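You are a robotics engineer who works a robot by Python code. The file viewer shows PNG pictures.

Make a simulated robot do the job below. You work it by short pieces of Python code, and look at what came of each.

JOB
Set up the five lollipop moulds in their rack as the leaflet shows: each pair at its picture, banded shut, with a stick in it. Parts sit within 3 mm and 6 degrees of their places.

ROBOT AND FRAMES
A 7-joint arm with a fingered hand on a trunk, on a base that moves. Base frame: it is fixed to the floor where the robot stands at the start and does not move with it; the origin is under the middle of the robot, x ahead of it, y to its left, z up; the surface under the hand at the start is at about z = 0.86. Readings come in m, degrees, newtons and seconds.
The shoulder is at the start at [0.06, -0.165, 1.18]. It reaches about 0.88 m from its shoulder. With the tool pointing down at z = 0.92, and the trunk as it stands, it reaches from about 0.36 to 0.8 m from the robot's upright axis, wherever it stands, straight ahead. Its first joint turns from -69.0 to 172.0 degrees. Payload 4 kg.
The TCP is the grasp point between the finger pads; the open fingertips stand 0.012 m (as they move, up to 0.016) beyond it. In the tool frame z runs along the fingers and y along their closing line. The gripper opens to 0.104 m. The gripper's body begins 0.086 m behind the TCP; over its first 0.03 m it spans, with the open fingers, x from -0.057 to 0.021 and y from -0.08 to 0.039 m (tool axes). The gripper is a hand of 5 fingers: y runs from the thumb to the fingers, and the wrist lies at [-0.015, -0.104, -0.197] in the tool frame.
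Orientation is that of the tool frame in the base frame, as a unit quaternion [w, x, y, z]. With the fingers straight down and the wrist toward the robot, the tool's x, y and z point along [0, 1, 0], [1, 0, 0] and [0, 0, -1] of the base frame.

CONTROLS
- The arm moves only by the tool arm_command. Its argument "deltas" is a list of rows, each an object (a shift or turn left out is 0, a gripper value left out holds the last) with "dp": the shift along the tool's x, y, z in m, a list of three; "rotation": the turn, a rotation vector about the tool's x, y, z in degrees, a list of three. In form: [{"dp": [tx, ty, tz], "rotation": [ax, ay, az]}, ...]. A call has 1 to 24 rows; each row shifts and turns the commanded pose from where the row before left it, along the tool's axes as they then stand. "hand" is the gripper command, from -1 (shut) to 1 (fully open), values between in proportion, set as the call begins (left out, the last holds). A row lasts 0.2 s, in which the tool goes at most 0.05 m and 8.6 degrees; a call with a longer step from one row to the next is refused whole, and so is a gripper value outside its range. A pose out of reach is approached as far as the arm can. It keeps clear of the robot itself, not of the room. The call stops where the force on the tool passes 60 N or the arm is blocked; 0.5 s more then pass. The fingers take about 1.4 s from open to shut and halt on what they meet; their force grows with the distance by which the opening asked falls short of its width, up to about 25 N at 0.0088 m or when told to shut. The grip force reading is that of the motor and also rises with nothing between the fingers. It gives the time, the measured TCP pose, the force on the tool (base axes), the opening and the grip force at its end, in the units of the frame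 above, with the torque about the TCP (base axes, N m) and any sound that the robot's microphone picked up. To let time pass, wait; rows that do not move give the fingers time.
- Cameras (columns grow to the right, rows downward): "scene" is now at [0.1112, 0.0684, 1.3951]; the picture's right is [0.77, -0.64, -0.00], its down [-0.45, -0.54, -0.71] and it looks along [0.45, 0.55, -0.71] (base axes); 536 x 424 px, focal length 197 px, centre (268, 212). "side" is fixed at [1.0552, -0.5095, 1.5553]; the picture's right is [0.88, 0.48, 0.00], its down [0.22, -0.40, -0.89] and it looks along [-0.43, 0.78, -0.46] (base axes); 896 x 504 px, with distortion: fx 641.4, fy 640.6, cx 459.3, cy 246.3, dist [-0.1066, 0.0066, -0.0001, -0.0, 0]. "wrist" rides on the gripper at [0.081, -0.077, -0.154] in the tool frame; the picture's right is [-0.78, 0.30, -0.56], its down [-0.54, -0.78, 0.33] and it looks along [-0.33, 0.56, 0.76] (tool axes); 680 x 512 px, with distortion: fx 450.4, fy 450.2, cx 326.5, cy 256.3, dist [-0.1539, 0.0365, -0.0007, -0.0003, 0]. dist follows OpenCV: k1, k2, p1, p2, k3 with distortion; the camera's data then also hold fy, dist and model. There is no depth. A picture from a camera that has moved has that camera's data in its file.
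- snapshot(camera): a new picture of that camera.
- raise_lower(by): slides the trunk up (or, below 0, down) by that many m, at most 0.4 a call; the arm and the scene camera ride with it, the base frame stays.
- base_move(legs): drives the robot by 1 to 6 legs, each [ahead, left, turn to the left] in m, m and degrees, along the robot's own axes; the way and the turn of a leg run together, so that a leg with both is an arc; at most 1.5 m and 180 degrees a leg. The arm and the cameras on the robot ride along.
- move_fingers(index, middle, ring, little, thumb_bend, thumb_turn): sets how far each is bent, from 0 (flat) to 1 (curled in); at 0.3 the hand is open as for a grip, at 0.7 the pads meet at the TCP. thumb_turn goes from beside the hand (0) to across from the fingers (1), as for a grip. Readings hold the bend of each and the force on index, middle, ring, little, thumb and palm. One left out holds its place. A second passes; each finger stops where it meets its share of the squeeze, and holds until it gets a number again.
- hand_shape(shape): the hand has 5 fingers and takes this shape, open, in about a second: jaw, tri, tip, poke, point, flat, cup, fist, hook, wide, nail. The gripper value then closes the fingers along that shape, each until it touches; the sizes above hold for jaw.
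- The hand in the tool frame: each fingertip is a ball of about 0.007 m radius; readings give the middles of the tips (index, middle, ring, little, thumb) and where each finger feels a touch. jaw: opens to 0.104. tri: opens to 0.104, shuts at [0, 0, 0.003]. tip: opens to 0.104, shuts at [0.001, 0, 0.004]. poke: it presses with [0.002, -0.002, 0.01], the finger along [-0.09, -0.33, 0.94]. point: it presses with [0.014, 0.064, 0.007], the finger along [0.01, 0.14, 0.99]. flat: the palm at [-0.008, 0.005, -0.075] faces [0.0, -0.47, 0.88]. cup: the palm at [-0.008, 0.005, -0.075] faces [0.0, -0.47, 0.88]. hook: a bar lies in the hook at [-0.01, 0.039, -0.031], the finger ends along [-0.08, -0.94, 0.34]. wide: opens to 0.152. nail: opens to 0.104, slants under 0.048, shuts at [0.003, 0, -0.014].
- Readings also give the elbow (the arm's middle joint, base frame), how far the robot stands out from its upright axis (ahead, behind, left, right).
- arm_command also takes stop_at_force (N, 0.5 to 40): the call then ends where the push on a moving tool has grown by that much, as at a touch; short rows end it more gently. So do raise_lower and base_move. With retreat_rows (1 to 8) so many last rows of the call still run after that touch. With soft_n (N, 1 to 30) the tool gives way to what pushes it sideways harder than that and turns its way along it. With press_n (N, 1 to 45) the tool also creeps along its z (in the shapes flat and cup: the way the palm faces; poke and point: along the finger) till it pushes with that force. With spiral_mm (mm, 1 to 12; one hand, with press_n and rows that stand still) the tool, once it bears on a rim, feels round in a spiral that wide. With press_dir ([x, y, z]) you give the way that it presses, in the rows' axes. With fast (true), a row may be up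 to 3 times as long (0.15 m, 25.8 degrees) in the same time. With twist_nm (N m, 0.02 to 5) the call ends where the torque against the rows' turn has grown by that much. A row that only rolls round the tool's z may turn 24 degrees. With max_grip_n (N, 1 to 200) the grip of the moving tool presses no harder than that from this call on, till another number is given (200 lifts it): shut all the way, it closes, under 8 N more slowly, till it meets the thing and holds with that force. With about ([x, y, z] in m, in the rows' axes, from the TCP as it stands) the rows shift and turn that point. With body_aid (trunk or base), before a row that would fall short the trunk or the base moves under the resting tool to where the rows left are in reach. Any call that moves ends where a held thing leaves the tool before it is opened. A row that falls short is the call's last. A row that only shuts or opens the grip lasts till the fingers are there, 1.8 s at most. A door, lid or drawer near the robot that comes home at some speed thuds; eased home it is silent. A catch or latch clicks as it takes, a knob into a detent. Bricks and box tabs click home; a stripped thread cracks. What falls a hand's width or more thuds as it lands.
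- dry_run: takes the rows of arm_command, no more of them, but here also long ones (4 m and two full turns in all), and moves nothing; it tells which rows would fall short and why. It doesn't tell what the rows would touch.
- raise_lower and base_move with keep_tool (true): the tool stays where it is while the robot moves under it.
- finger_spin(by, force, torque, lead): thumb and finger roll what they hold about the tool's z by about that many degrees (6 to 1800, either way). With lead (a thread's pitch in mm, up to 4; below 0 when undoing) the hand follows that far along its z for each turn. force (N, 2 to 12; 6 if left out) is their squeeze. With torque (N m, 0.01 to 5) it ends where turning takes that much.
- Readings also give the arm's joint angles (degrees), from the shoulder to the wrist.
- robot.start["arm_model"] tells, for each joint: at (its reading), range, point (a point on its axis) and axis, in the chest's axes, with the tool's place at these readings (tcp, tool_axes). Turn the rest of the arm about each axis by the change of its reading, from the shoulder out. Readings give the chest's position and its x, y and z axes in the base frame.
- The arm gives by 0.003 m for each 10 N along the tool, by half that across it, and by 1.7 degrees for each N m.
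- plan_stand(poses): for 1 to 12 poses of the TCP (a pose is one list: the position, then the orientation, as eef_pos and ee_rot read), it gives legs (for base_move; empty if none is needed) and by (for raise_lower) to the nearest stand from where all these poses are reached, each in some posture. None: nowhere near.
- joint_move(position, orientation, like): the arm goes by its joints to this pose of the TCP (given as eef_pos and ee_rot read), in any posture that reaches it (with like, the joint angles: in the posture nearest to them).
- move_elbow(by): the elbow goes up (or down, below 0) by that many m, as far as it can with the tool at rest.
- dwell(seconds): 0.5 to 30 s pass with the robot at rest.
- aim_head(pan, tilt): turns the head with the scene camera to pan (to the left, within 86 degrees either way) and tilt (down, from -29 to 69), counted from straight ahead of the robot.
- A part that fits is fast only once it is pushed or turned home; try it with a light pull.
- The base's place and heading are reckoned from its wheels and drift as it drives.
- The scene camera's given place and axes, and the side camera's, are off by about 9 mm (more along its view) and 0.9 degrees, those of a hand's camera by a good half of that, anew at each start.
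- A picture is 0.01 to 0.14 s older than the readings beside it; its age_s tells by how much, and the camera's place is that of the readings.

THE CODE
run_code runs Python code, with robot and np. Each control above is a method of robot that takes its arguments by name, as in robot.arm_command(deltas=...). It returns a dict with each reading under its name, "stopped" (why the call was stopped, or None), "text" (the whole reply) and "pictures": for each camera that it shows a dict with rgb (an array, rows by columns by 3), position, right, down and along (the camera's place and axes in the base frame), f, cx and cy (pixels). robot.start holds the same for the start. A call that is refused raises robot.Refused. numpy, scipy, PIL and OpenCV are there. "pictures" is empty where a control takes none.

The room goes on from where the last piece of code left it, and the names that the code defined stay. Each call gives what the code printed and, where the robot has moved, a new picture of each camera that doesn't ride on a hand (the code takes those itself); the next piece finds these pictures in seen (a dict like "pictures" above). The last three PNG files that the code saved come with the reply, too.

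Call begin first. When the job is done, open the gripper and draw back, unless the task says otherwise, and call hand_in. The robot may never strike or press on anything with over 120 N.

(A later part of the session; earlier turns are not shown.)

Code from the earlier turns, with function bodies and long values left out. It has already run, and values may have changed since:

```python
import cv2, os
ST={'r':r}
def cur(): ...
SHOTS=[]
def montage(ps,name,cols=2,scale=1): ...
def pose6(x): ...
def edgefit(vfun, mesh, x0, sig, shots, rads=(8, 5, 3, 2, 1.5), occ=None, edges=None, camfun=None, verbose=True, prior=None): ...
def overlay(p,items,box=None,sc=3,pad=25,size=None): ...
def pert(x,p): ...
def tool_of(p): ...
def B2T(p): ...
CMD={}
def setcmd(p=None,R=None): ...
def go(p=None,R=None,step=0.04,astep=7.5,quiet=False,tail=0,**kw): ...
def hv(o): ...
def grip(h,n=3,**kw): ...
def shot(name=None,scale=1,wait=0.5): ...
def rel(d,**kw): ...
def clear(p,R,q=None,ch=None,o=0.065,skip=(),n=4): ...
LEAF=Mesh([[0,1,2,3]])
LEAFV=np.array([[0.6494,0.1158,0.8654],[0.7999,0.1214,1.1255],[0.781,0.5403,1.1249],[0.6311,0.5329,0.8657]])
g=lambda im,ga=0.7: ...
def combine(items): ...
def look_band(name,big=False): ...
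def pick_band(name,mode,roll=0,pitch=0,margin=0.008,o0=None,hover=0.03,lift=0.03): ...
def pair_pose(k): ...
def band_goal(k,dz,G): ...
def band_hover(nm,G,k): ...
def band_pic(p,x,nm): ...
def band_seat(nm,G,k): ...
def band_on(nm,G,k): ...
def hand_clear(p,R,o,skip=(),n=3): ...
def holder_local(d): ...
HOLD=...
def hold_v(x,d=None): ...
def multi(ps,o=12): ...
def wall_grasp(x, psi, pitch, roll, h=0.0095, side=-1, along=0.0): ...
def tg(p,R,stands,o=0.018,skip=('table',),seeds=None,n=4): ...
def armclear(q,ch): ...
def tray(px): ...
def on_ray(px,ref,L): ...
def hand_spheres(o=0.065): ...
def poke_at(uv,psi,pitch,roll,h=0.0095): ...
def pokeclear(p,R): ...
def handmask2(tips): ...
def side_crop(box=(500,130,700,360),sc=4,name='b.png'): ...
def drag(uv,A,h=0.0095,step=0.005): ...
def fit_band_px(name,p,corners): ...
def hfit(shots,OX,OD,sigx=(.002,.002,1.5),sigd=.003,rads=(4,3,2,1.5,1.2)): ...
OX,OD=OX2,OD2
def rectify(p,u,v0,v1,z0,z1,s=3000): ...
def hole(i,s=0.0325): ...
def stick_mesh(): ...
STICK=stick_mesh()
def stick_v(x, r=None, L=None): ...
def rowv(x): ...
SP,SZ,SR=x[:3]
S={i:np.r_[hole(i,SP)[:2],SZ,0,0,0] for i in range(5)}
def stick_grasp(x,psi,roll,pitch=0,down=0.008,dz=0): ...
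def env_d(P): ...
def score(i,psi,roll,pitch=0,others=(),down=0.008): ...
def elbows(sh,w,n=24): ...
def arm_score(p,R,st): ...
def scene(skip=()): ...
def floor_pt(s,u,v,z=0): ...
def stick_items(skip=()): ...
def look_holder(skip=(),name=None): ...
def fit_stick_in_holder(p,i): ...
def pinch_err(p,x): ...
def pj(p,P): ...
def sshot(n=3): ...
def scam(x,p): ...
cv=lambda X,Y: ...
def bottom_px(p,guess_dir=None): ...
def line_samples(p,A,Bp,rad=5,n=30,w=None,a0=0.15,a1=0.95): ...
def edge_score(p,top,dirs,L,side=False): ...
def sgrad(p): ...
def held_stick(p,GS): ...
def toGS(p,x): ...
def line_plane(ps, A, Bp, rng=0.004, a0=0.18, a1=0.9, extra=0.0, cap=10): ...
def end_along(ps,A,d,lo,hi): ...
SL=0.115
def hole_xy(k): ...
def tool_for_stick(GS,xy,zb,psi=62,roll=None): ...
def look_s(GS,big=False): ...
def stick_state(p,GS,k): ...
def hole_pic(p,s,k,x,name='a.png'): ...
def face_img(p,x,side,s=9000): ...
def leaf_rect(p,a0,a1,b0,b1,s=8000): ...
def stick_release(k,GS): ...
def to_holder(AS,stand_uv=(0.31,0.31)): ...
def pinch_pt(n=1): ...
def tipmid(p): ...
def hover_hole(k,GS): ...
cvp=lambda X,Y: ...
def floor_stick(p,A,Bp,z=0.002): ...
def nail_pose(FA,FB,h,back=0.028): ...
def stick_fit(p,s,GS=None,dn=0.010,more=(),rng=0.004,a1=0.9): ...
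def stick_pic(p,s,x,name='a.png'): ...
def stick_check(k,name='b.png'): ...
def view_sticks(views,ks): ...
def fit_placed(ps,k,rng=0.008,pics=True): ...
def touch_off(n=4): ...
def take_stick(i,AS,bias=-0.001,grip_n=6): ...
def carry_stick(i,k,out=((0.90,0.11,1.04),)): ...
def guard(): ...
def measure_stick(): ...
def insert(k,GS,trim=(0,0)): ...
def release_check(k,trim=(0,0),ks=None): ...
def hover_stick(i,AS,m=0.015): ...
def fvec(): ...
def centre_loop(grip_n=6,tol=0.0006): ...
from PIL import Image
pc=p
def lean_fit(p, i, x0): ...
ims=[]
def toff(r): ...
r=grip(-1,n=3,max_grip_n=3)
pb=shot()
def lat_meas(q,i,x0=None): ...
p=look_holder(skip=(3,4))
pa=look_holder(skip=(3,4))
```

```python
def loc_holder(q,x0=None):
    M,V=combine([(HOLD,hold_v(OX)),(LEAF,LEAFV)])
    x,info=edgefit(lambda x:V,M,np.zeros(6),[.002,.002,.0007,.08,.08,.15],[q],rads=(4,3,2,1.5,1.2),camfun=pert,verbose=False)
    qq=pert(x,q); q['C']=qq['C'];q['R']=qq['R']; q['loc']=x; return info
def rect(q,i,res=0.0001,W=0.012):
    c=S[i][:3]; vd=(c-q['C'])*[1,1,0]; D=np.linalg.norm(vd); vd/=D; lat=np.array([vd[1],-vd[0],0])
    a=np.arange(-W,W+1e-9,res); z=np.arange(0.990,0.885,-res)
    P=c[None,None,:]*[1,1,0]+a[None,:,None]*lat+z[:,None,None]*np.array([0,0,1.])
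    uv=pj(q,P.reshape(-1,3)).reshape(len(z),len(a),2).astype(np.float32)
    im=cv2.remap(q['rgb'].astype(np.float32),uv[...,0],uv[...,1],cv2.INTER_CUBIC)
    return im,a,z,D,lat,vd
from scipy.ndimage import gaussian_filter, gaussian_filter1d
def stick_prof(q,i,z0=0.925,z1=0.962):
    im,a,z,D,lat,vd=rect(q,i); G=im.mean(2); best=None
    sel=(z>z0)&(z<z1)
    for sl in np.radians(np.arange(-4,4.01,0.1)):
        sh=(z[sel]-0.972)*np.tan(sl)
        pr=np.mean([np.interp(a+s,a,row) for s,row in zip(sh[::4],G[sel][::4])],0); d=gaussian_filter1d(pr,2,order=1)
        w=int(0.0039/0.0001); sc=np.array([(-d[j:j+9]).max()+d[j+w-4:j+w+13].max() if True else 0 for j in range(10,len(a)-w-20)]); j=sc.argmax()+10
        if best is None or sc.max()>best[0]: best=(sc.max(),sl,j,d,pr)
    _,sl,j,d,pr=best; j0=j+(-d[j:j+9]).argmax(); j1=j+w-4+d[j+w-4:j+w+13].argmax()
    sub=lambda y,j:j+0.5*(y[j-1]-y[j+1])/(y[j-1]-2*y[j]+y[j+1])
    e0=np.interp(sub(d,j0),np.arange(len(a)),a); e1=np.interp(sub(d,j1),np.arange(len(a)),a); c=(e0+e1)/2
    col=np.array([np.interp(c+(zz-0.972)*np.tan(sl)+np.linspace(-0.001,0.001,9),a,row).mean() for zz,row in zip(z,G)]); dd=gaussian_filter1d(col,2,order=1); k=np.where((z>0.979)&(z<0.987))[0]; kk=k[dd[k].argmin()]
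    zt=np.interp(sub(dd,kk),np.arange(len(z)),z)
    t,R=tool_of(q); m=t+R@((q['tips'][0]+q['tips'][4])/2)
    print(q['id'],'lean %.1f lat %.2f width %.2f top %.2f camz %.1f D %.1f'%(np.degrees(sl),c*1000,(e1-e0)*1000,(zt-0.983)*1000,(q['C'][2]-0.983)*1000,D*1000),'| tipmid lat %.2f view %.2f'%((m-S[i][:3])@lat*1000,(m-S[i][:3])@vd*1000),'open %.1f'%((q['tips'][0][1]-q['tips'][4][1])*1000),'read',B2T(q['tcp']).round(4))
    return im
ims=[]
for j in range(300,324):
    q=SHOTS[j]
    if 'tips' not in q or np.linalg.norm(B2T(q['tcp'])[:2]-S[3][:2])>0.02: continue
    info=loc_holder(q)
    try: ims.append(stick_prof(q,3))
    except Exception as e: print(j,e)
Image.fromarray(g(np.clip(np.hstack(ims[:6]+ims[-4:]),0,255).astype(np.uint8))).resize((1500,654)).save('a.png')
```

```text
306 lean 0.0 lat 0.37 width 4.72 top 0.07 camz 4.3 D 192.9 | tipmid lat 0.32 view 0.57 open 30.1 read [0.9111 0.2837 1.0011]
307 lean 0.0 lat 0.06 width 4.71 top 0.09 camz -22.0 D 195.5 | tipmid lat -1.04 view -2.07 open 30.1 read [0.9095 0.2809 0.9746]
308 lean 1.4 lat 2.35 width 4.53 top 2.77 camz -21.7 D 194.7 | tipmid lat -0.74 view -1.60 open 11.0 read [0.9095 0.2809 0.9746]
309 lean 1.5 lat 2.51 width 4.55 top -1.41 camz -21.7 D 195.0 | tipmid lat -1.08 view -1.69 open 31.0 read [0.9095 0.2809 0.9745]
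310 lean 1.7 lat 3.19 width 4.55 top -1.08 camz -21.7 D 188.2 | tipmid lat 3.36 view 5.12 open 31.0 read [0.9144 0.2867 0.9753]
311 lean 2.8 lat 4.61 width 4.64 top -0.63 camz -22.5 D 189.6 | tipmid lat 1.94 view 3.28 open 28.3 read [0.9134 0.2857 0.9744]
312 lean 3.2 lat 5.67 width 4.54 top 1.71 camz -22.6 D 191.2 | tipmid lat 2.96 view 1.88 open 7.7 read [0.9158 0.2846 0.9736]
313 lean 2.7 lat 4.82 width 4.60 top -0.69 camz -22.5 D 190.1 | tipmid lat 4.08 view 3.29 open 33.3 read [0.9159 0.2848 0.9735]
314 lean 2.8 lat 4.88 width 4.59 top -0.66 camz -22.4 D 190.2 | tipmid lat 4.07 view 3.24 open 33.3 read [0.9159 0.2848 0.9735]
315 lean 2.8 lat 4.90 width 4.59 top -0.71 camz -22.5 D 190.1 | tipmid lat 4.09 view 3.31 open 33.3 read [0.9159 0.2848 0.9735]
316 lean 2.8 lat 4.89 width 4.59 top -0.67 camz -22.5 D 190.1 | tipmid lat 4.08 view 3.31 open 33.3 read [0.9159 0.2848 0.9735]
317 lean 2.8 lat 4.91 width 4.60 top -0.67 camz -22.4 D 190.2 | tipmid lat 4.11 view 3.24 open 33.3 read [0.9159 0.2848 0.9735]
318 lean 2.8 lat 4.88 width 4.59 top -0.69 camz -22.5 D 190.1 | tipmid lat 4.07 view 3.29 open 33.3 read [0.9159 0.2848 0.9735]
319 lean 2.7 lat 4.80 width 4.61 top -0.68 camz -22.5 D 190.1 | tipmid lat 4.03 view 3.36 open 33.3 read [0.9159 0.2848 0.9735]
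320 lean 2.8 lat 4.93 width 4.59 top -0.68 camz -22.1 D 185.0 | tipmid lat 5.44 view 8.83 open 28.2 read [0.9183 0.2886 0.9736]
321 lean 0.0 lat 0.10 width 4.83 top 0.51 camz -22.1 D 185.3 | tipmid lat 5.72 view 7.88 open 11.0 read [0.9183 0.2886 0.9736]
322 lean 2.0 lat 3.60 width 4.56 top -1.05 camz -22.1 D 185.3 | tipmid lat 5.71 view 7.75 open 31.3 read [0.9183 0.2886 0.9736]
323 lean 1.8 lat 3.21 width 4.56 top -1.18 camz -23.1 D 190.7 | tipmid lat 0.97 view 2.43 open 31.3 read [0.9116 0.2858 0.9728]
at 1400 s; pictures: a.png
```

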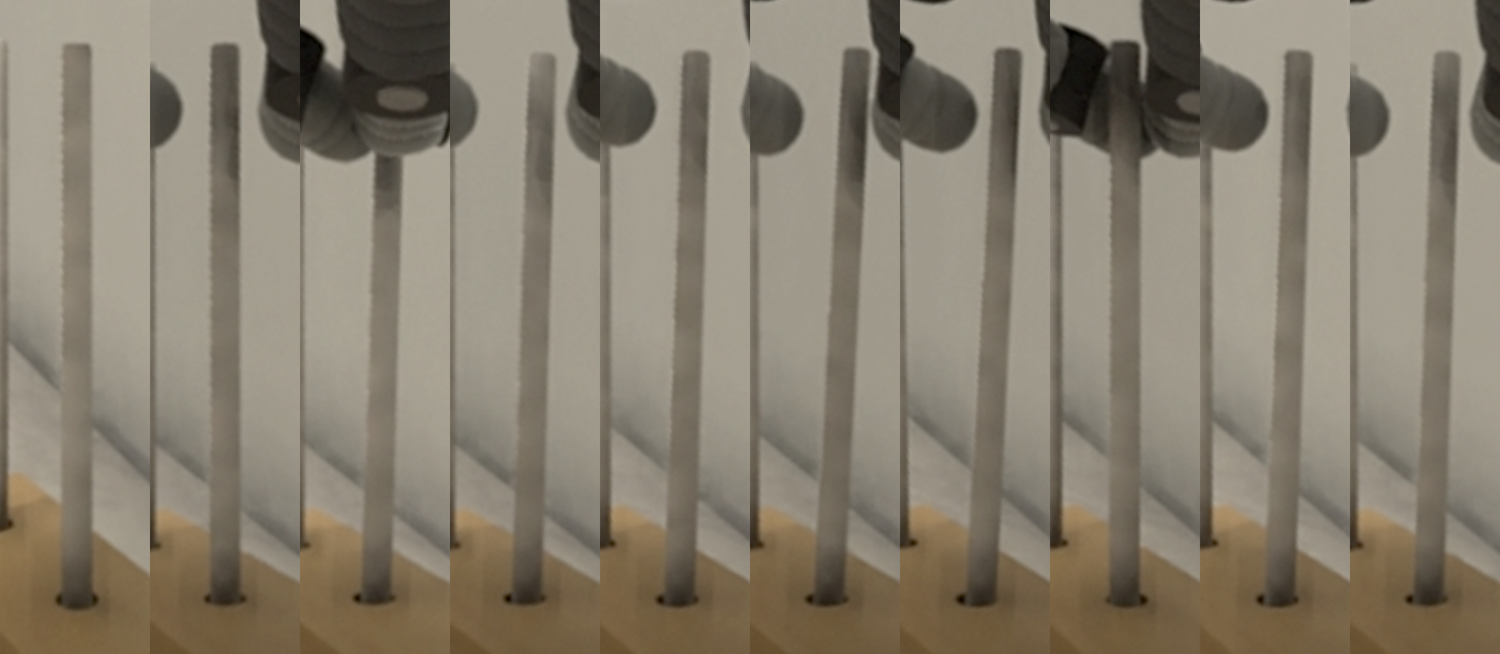

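```python
def stick_where(i,z0=0.925,z1=0.962,ref=(0.09,4.71),q=None):
    if q is None: q=shot()
    loc_holder(q)
    im,a,z,D,lat,vd=rect(q,i); G=im.mean(2); best=None
    sel=(z>z0)&(z<z1); w=39
    for sl in np.radians(np.arange(-5,5.01,0.1)):
        sh=(z[sel]-0.972)*np.tan(sl)
        pr=np.mean([np.interp(a+s,a,row) for s,row in zip(sh[::4],G[sel][::4])],0); d=gaussian_filter1d(pr,2,order=1)
        sc=np.array([(-d[j:j+9]).max()+d[j+w-4:j+w+13].max() for j in range(10,len(a)-w-20)]); j=sc.argmax()+10
        if best is None or sc.max()>best[0]: best=(sc.max(),sl,j,d,pr)
    _,sl,j,d,pr=best; j0=j+(-d[j:j+9]).argmax(); j1=j+w-4+d[j+w-4:j+w+13].argmax()
    sub=lambda y,j:j+0.5*(y[j-1]-y[j+1])/(y[j-1]-2*y[j]+y[j+1])
    e0=np.interp(sub(d,j0),np.arange(len(a)),a); e1=np.interp(sub(d,j1),np.arange(len(a)),a); c=(e0+e1)/2
    col=np.array([np.interp(c+(zz-0.972)*np.tan(sl)+np.linspace(-0.001,0.001,9),a,row).mean() for zz,row in zip(z,G)]); dd=gaussian_filter1d(col,2,order=1); k=np.where((z>0.979)&(z<0.987))[0]; kk=k[dd[k].argmin()]
    zt=np.interp(sub(dd,kk),np.arange(len(z)),z)
    t,R=tool_of(q); m=t+R@((q['tips'][0]+q['tips'][4])/2); h=0.983-q['C'][2]
    top=zt-0.983-ref[0]/1000
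    d1=-top/h*D*0.9*0.91; d2=(ref[1]/((e1-e0)*1000)-1)*D*1.34
    print('  lean %.1f lat %.2f width %.2f top %.2f h %.1f -> view %.1f / %.1f'%(np.degrees(sl),c*1000,(e1-e0)*1000,(zt-0.983)*1000,h*1000,d1*1000,d2*1000),'| tipmid lat %.2f view %.2f z %.1f'%((m-S[i][:3])@lat*1000,(m-S[i][:3])@vd*1000,(m[2]-0.983)*1000))
    q['rect']=np.clip(im,0,255).astype(np.uint8)
    return dict(q=q,lat=lat,vd=vd,c=c,d1=d1,d2=d2,m=m,D=D)
w=stick_where(3); 
def err_to(w,i,view=None):
    d=(w['d1']+w['d2'])/2 if view is None else view
    e=(S[i][:3]+w['lat']*w['c']*(1+d/w['D'])+w['vd']*d-w['m'])*[1,1,0]; print('  stick-tipmid f %.2f y %.2f'%(e@fvec()*1000,e@np.cross([0,0,1.],fvec())*1000)); return e
e=err_to(w,3)
grip(hv(0.013),n=2)
setcmd(); rel(e,step=0.001,stop_at_force=3)
w=stick_where(3); e=err_to(w,3)
Image.fromarray(g(overlay(w['q'],[],box=(130,230,420,400),sc=3.4))).save('a.png')
```

```text
shot 324
  lean 1.9 lat 3.31 width 4.55 top -1.13 h 23.0 -> view 8.3 / 8.9 | tipmid lat 1.04 view 2.39 z -12.4
  stick-tipmid f 6.64 y 0.31
t 1402.1 stop None p [0.9115 0.2859 0.9728] ypr [138.7  -3.9 -62.6] F [ 0.  -0.2 -0.2] open 0.0099 gf 0.1 ff 0.1 0.0 J [48, 35, -59, 73, 128, -60, -156]
   tips [0.0018, 0.0124, 0.0039] [-0.0001, -0.0135, 0.0034]
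t 1403.8 stop None p [0.9149 0.2892 0.9734] ypr [138.5  -3.9 -62.7] F [-0.1 -0.2  0. ] open 0.0103 gf 0.1 ff 0.0 0.1 J [48, 34, -59, 72, 128, -60, -156]
shot 325
  lean 2.1 lat 3.56 width 4.52 top -1.18 h 22.9 -> view 8.4 / 10.4 | tipmid lat 4.13 view 6.92 z -12.3
  stick-tipmid f 2.10 y 1.42
at 1404 s; pictures: scene, side, a.png
```

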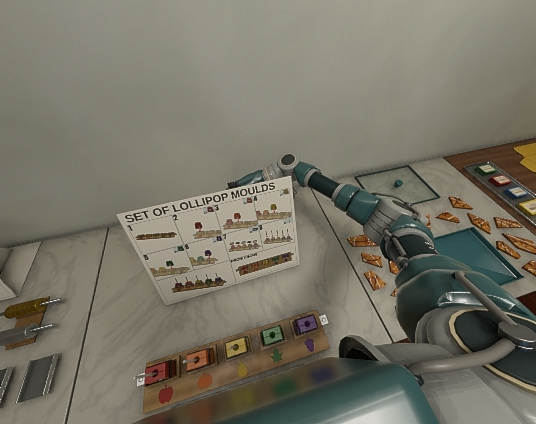

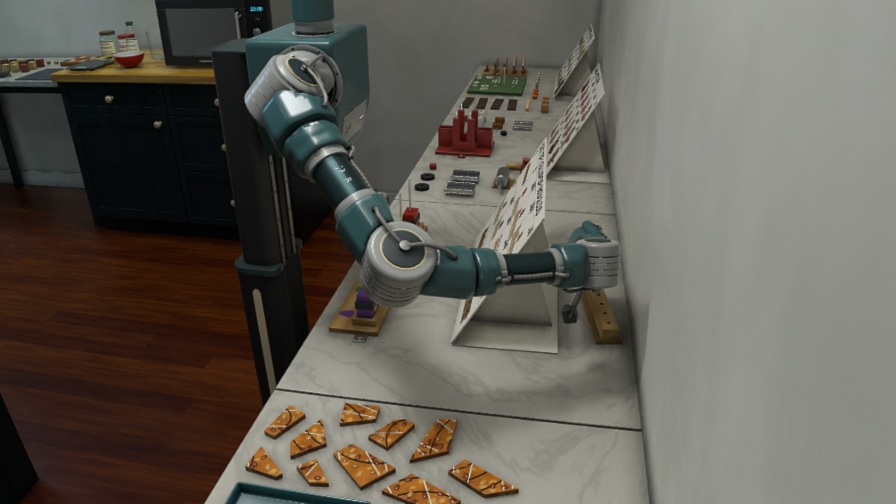

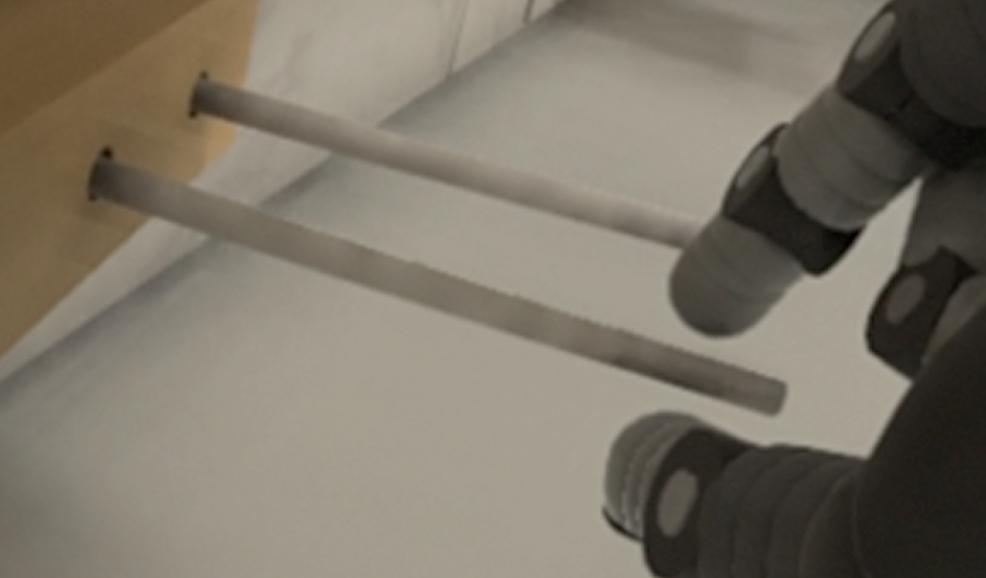

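```python
yv=np.cross([0,0,1.],fvec())
rel(fvec()*0.0014+yv*0.0011,step=0.001,stop_at_force=3)
w=stick_where(3); e=err_to(w,3)
r=grip(-1,n=4,max_grip_n=6); print(toff(r),r.get('touch'))
pb=shot(); print(toff(ST['r']),ST['r'].get('touch'),ST['r']['finger forces'],ST['r']['opening'])
montage([g(overlay(q,[],box=(130,230,420,400),sc=3.4)) for q in (w['q'],pb)],'a.png',cols=1)
```

```text
t 1405.1 stop None p [0.9161 0.2908 0.9732] ypr [138.6  -4.  -62.7] F [-0.3  0.1  0.1] open 0.0103 gf 0.0 ff 0.0 0.2 J [48, 34, -59, 72, 128, -60, -156]
shot 326
  lean 1.9 lat 3.44 width 4.52 top -1.17 h 22.7 -> view 8.4 / 10.2 | tipmid lat 3.33 view 8.52 z -12.2
  stick-tipmid f 0.83 y 0.08
t 1407.2 stop None p [0.9161 0.2906 0.9734] ypr [138.6  -4.  -62.7] F [0.  0.2 0.1] open 0.0009 gf 6.1 ff 5.6 5.5 J [48, 34, -59, 72, 128, -60, -156]
   tips [0.0022, 0.0069, 0.004] [0.0001, -0.0083, 0.0011]
-0.0012819014332856704 [[0.002, 0.0014, 0.0038], None, None, None, [0.0009, -0.0023, 0.0014]]
shot 327
-0.0016188345935835957 [[0.0024, 0.0018, 0.0029], None, None, None, [0.001, -0.0017, 0.0018]] [5.7, 0.0, 0.1, 0.1, 5.4, 0.1] 0.0
at 1408 s; pictures: scene, side, a.png
```

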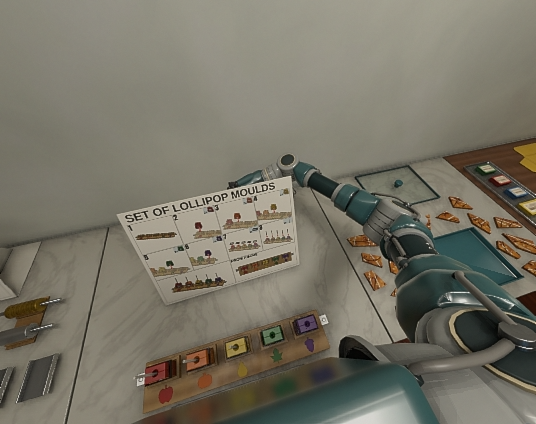

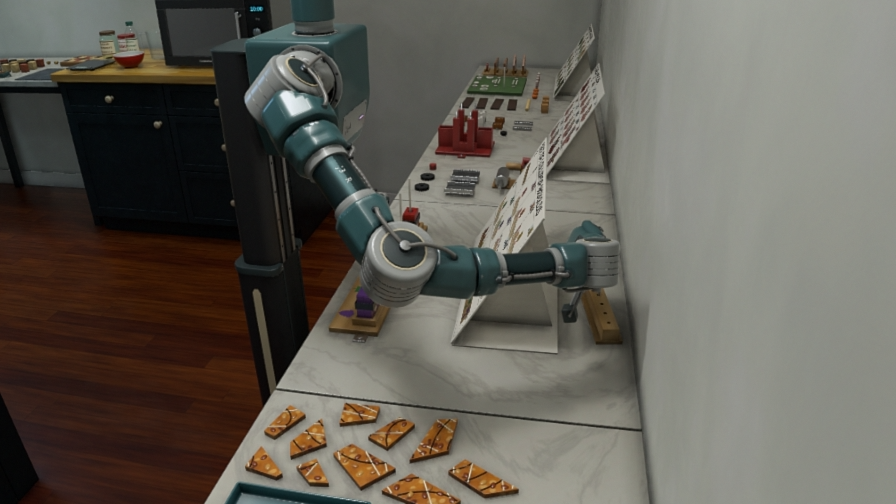

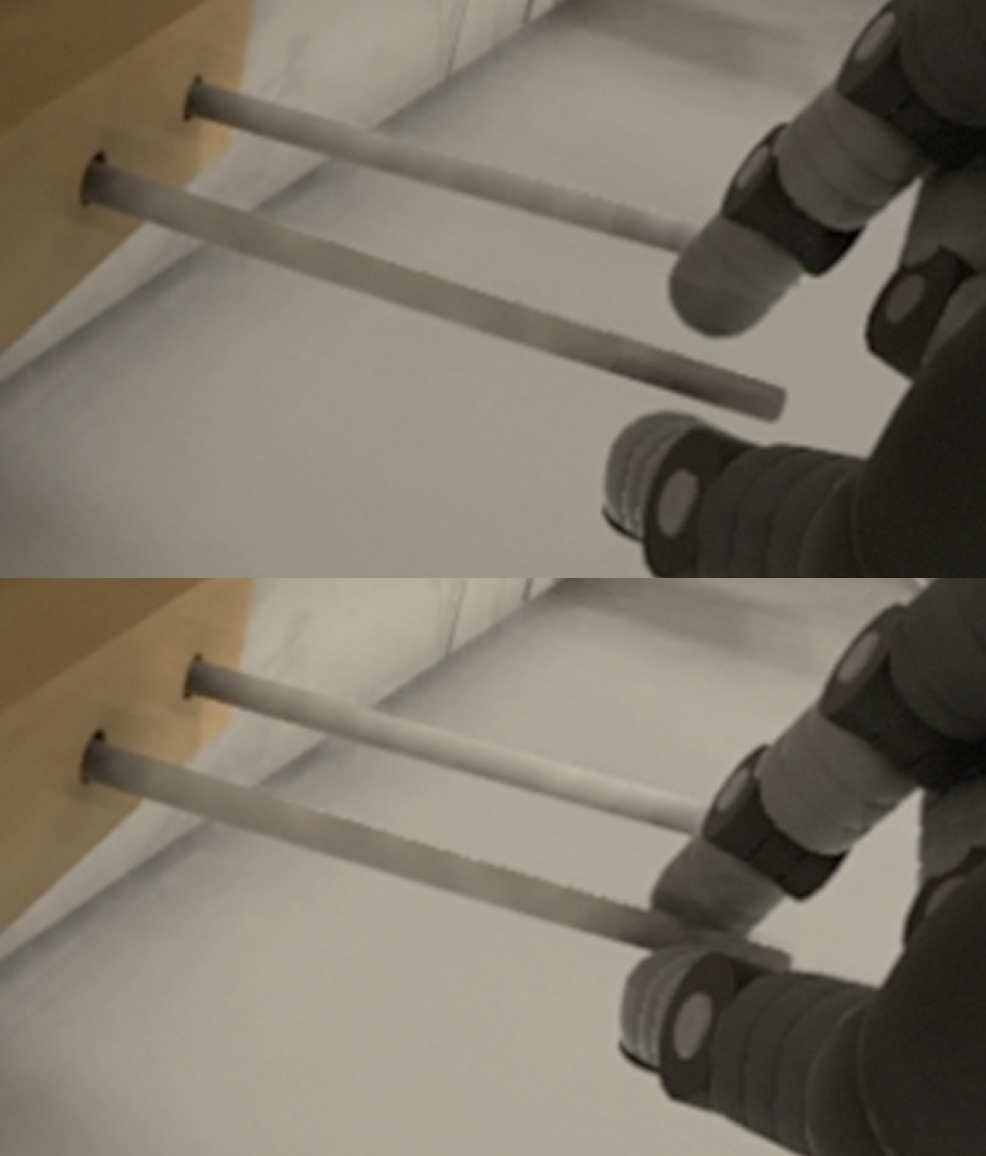

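```python
grip(hv(0.011),n=2)
rel(-fvec()*0.0016,step=0.001,stop_at_force=3)
w=stick_where(3); e=err_to(w,3)
r=grip(-1,n=4,max_grip_n=6); print(toff(r),r.get('touch'))
off=touch_off(3)
pb=shot(); print(toff(ST['r']),ST['r'].get('touch'),ST['r']['finger forces'],ST['r']['opening'])
montage([g(overlay(q,[],box=(130,230,420,400),sc=3.4)) for q in (w['q'],pb)],'a.png',cols=1)
```

```text
t 1409.4 stop None p [0.9162 0.2906 0.9734] ypr [138.6  -4.  -62.7] F [-0.3  0.  -0.1] open 0.0083 gf 0.0 ff 0.1 0.0 J [48, 34, -59, 72, 128, -60, -156]
   tips [0.0003, 0.012, 0.0041] [-0.0009, -0.0129, 0.0026]
t 1410.3 stop None p [0.9157 0.2904 0.9734] ypr [138.6  -4.  -62.7] F [ 0.7  0.2 -1.1] open 0.0083 gf 0.1 ff 0.0 0.0 J [48, 34, -59, 72, 128, -60, -156]
shot 328
  lean 0.9 lat 2.10 width 4.57 top -0.85 h 23.1 -> view 6.2 / 7.8 | tipmid lat 3.15 view 7.29 z -11.3
  stick-tipmid f -0.70 y 0.75
t 1412.3 stop None p [0.9153 0.2906 0.9739] ypr [138.6  -4.  -62.7] F [-0.  -0.   0.1] open 0.0002 gf 6.5 ff 5.5 5.2 J [48, 34, -59, 72, 128, -60, -156]
   tips [0.001, 0.006, 0.0046] [0.0, -0.0079, 0.0027]
-0.0022588322597001825 [[0.002, 0.0016, 0.0018], None, None, None, [0.0009, -0.002, 0.0012]]
  touch along finger (idx,thumb,abs) [-3.13 -2.08 -2.51] each [-2.  -2.8 -2.8] F 5.5
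shot 329
-0.0025650076138259543 [[0.0015, 0.0018, 0.001], None, None, None, [0.0008, -0.0016, 0.001]] [5.5, 0.0, 0.0, 0.0, 5.3, 0.1] 0.0002
at 1415 s; pictures: scene, side, a.png
```

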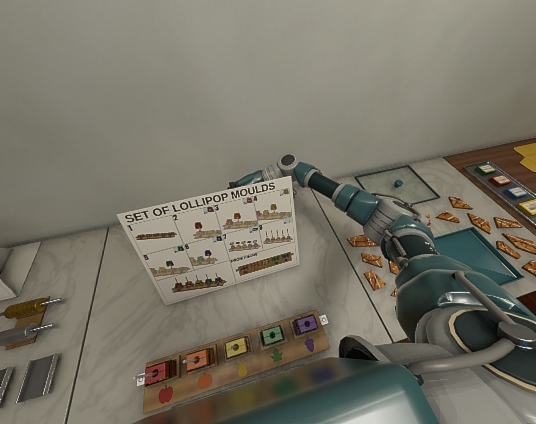

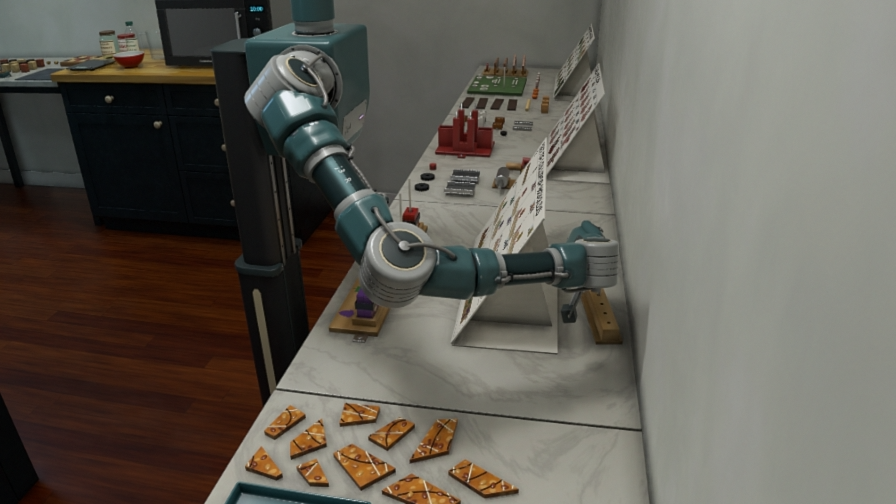

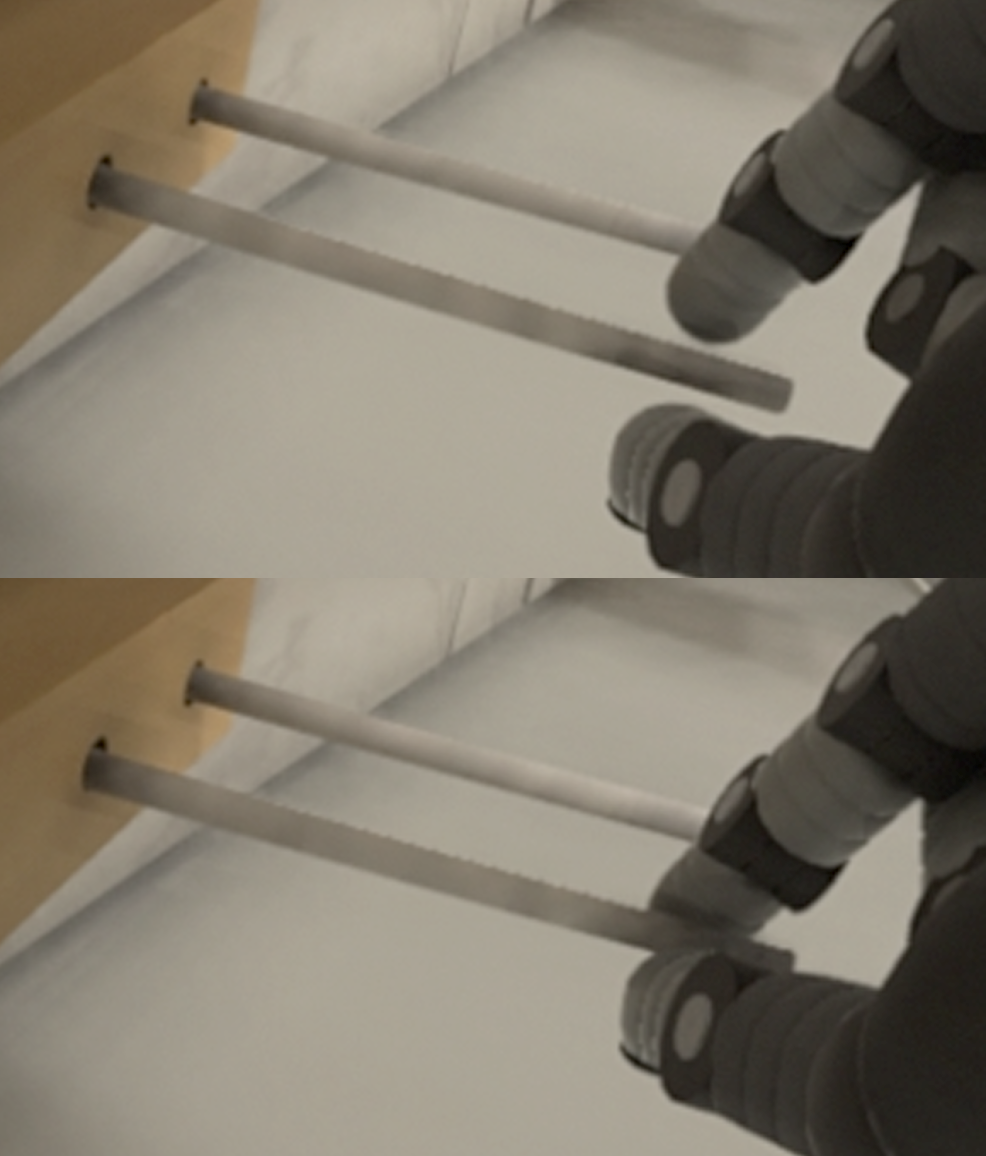

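```python
rel(-w['lat']*0.0018-w['vd']*0.0050,step=0.0015,stop_at_force=3,tail=1); print(toff(ST['r']))
pb=shot(); 
grip(hv(0.008),n=2); grip(hv(0.013),n=2)
w=stick_where(3); e=err_to(w,3)
montage([g(overlay(q,[],box=(130,230,420,400),sc=3.4)) for q in (pb,w['q'])],'a.png',cols=1)
```

```text
t 1415.7 stop None p [0.9115 0.2844 0.9735] ypr [138.6  -3.9 -62.7] F [-0.1  0.3  0.5] open 0.0002 gf 6.0 ff 5.5 5.5 J [48, 35, -58, 73, 128, -60, -156]
-0.0024672138524931566
shot 330
t 1417.5 stop None p [0.9111 0.2847 0.9735] ypr [138.6  -3.9 -62.6] F [0.2 0.2 0. ] open 0.0045 gf 0.0 ff 0.0 0.0 J [48, 35, -58, 73, 128, -60, -156]
   tips [0.0014, 0.0106, 0.0041] [0.0005, -0.0109, 0.0033]
t 1418.3 stop None p [0.9111 0.2847 0.9735] ypr [138.6  -3.9 -62.6] F [-0.5  0.1 -0.1] open 0.0094 gf 0.0 ff 0.0 0.0 J [48, 35, -58, 73, 128, -60, -156]
   tips [0.0011, 0.0132, 0.0037] [-0.0001, -0.0141, 0.0033]
shot 331
  lean -2.5 lat -3.51 width 4.95 top 0.86 h 22.7 -> view -5.3 / -12.5 | tipmid lat 0.84 view 2.73 z -11.7
  stick-tipmid f -12.30 y -0.95
at 1419 s; pictures: scene, side, a.png
```

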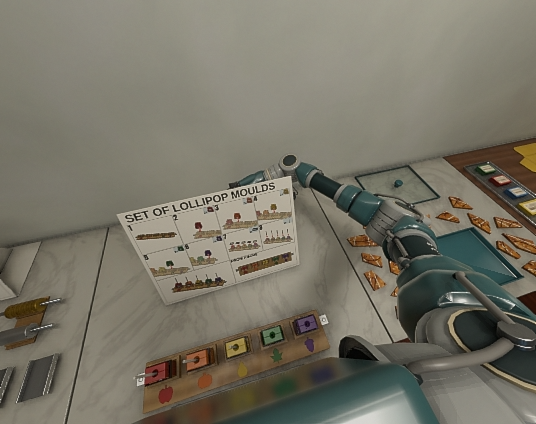

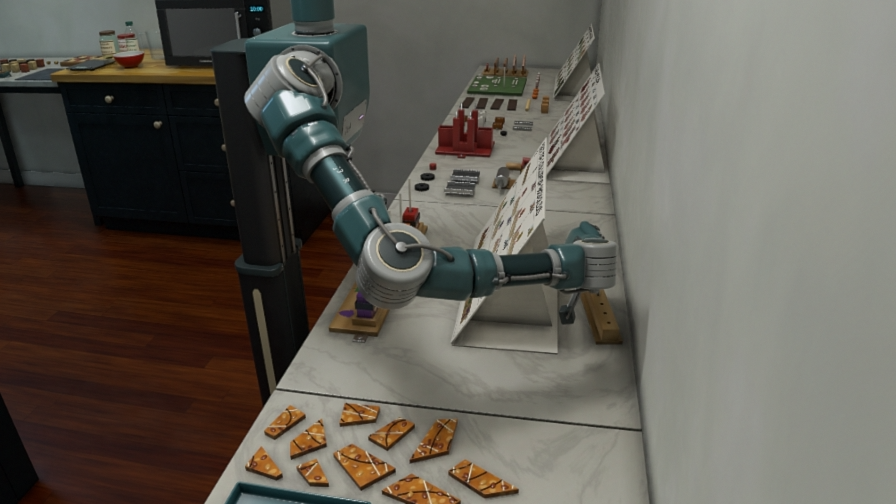

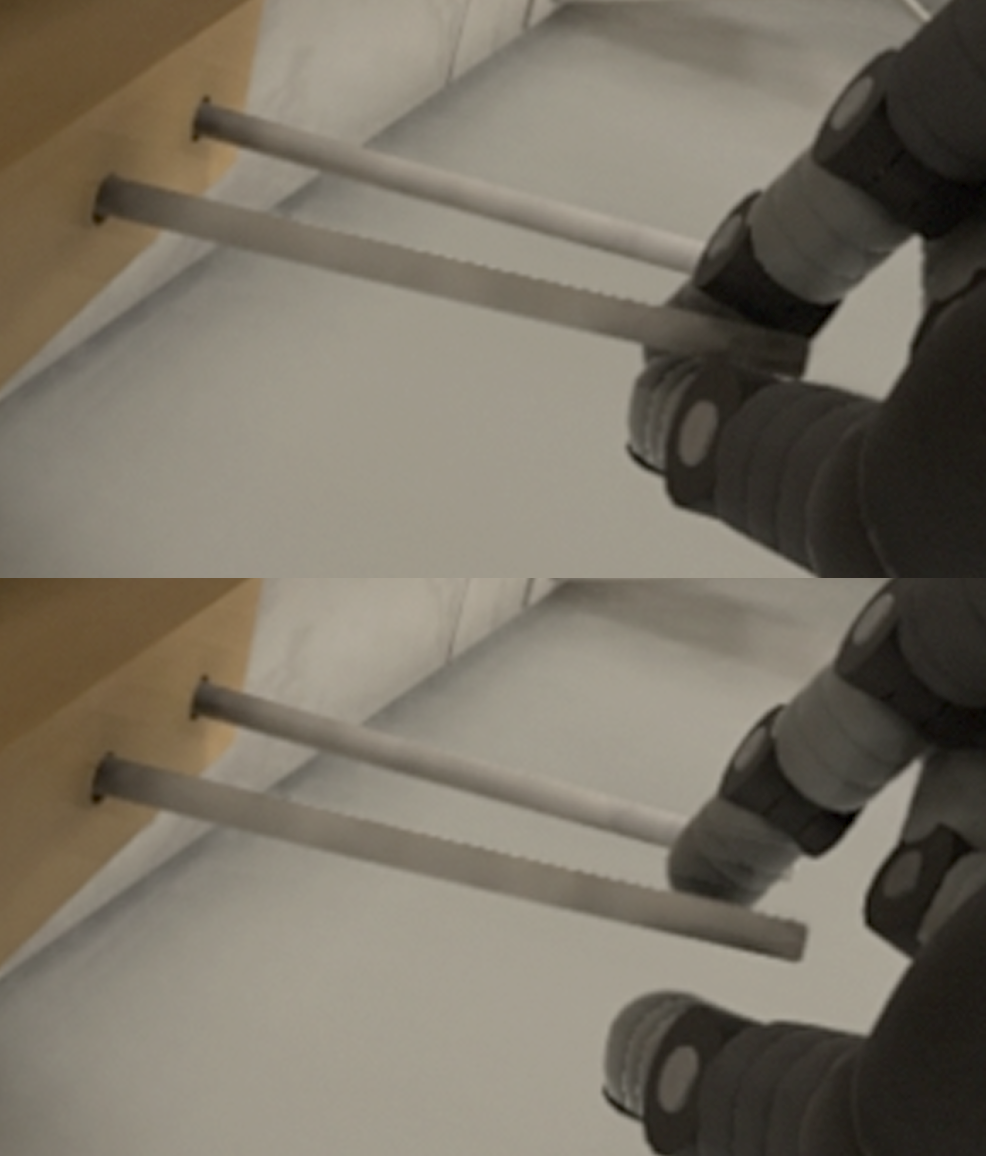

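```python
e=err_to(w,3,view=-7.5e-3)
setcmd(); rel(e+fvec()*0.001,step=0.0015,stop_at_force=3,tail=1)
w=stick_where(3); e=err_to(w,3)
Image.fromarray(g(overlay(w['q'],[],box=(130,230,420,400),sc=3.4))).save('a.png')
```

```text
stick-tipmid f -11.06 y -0.36
t 1420.6 stop None p [0.9047 0.2767 0.9746] ypr [138.6  -3.9 -62.6] F [-0.3  0.1  0. ] open 0.0094 gf 0.0 ff 0.0 0.1 J [48, 37, -59, 75, 129, -59, -156]
shot 332
  lean -2.4 lat -3.66 width 4.92 top 0.63 h 22.4 -> view -3.9 / -11.4 | tipmid lat -2.81 view -6.33 z -11.8
  stick-tipmid f -1.51 y 0.12
at 1421 s; pictures: scene, side, a.png
```

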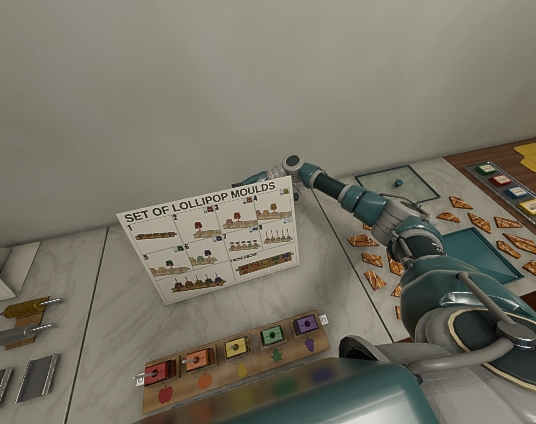

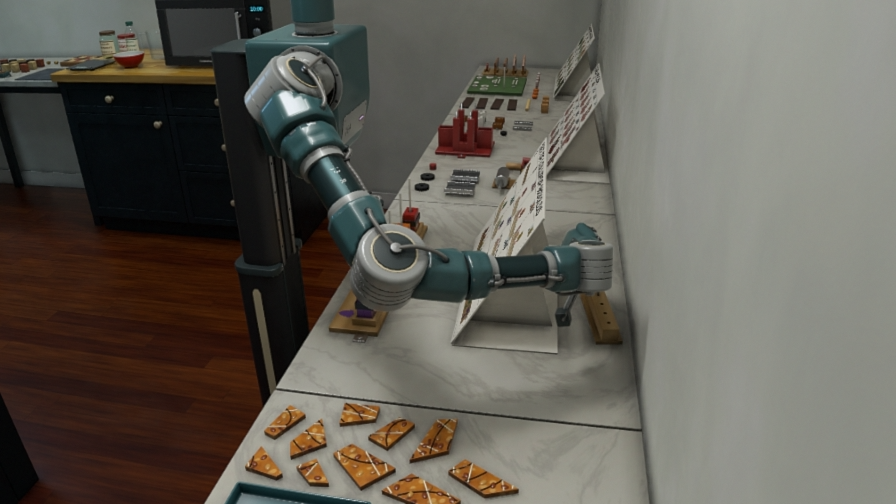

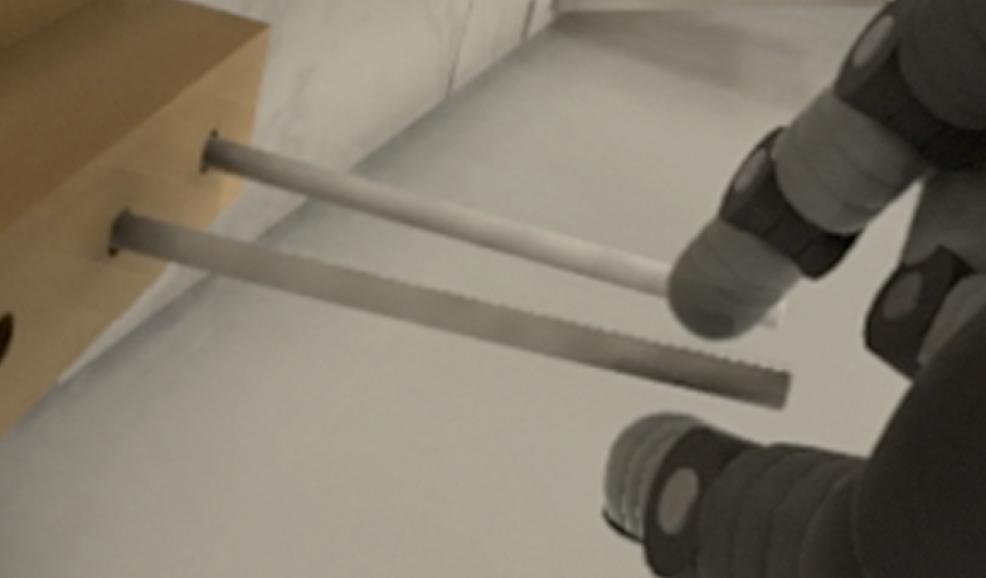

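```python
r=grip(-1,n=4,max_grip_n=5); print(toff(r),r.get('touch'))
pb=shot(); print(toff(ST['r']),ST['r'].get('touch'),ST['r']['finger forces'],ST['r']['opening'])
Image.fromarray(g(overlay(pb,[],box=(130,230,420,400),sc=3.4))).save('a.png')
```

```text
t 1422.7 stop None p [0.9049 0.2769 0.9747] ypr [138.7  -3.9 -62.6] F [0.1 0.1 0.1] open 0.0 gf 4.5 ff 2.6 1.9 J [48, 37, -59, 74, 129, -59, -156]
   tips [0.0006, 0.0054, 0.0037] [-0.0004, -0.0071, 0.0035]
-0.00449133348048455 [[0.0029, 0.0022, -0.001], None, None, None, [0.0016, -0.0016, -0.0002]]
shot 333
-0.005666659089533253 [[0.0022, 0.0023, -0.0019], None, None, None, [0.0022, -0.0024, -0.002]] [3.5, 0.1, 0.1, 0.0, 3.4, 0.0] 0.0
at 1423 s; pictures: scene, side, a.png
```

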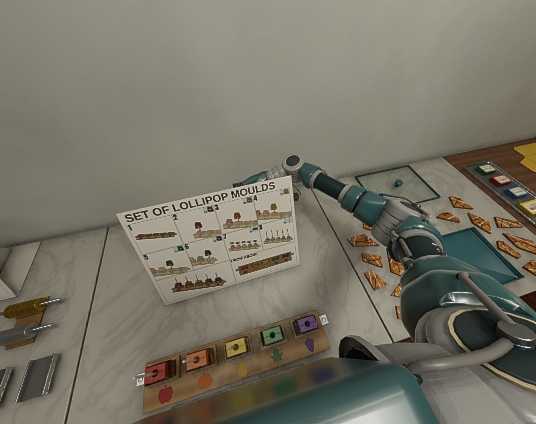

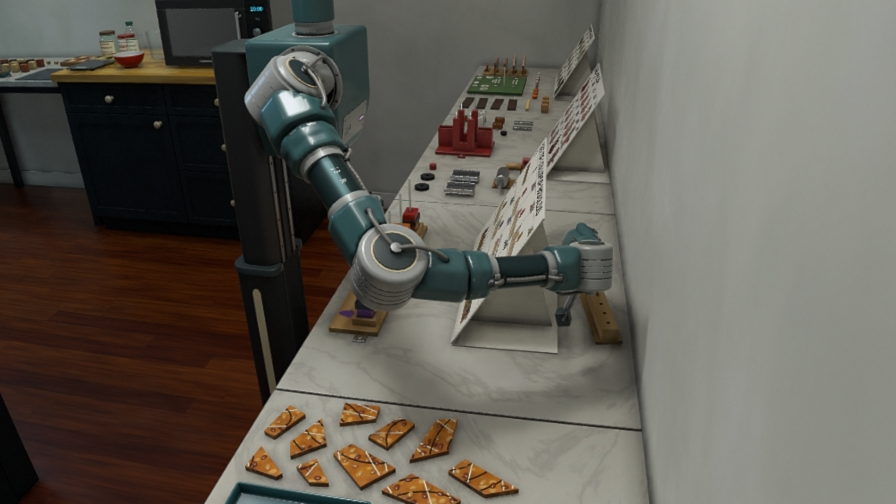

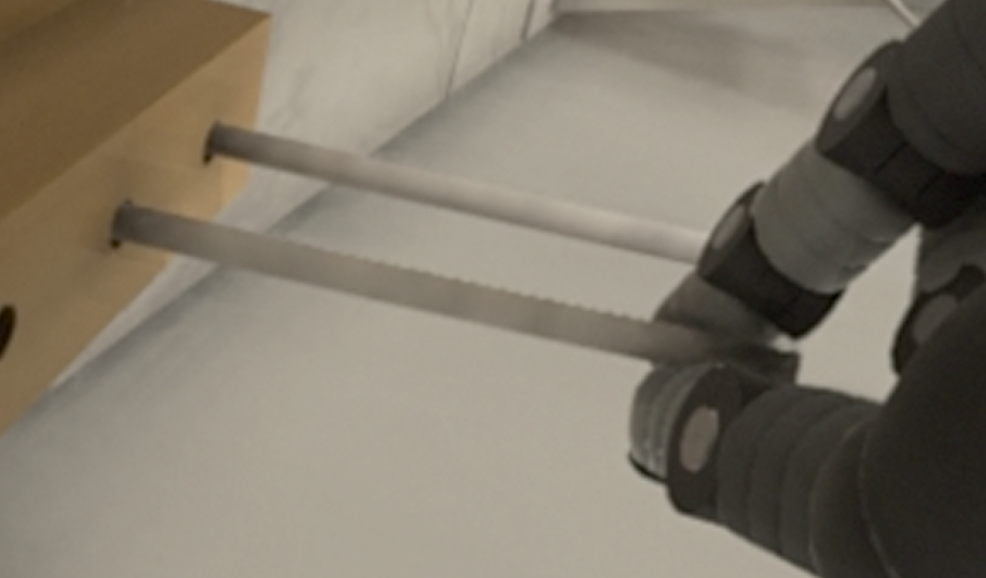

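```python
grip(hv(0.008),n=2); grip(hv(0.013),n=2)
def view_est(w,bias=-0.0027):
    q=w['q']; h=0.983-q['C'][2]; D=w['D']; top=-w['d1']/(D*0.9*0.91)*h
    best=None
    for dl in np.arange(-0.015,0.015,0.0001):
        tot=np.hypot(dl,w['c']/0.91); th=tot/0.115
        zt=h-tot**2/0.23+0.00195*th+0.00195*dl/0.115
        pr=zt*D/(D+dl)-h
        if best is None or abs(pr-top)<best[0]: best=(abs(pr-top),dl)
    v=best[1]*0.91; print('  view est %.1f (raw %.1f; by width %.1f)'%((v+bias)*1000,v*1000,(0.82*w['d2']-0.0017)*1000)); return v+bias
for j in (326,328,332):
    ww=stick_where(3,q=SHOTS[j]); err_to(ww,3,view_est(ww))
w=stick_where(3); e=err_to(w,3,view_est(w))
M,V=combine([(HOLD,hold_v(OX)),(LEAF,LEAFV)])
Image.fromarray(g(overlay(w['q'],[(M,V)],box=(0,100,520,512),sc=2.5))).save('a.png')
```

```text
t 1424.7 stop None p [0.9048 0.2767 0.9747] ypr [138.6  -3.9 -62.6] F [0.1 0.1 0.1] open 0.0073 gf 0.1 ff 0.0 0.0 J [48, 37, -59, 74, 129, -59, -156]
   tips [0.0002, 0.0097, 0.0045] [0.0003, -0.0112, 0.003]
t 1425.3 stop None p [0.9049 0.2768 0.9747] ypr [138.7  -3.9 -62.7] F [ 0.1  0.2 -0.1] open 0.0126 gf 0.1 ff 0.0 0.0 J [48, 37, -59, 74, 129, -59, -156]
   tips [0.0007, 0.0133, 0.004] [-0.0001, -0.0139, 0.0024]
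  lean 1.9 lat 3.44 width 4.52 top -1.17 h 22.7 -> view 8.4 / 10.2 | tipmid lat 3.33 view 8.52 z -12.2
  view est 6.1 (raw 8.8; by width 6.7)
  stick-tipmid f -2.08 y -1.21
  lean 0.9 lat 2.10 width 4.57 top -0.85 h 23.1 -> view 6.2 / 7.8 | tipmid lat 3.15 view 7.29 z -11.3
  view est 4.3 (raw 7.0; by width 4.7)
  stick-tipmid f -3.13 y -0.35
  lean -2.4 lat -3.66 width 4.92 top 0.63 h 22.4 -> view -3.9 / -11.4 | tipmid lat -2.81 view -6.33 z -11.8
  view est -9.0 (raw -6.3; by width -11.1)
  stick-tipmid f -2.71 y -0.41
shot 334
  lean -2.1 lat -3.25 width 4.91 top 0.51 h 22.4 -> view -3.1 / -10.9 | tipmid lat -2.55 view -5.14 z -11.5
  view est -7.2 (raw -4.5; by width -10.6)
  stick-tipmid f -2.08 y -0.25
at 1426 s; pictures: scene, side, a.png
```

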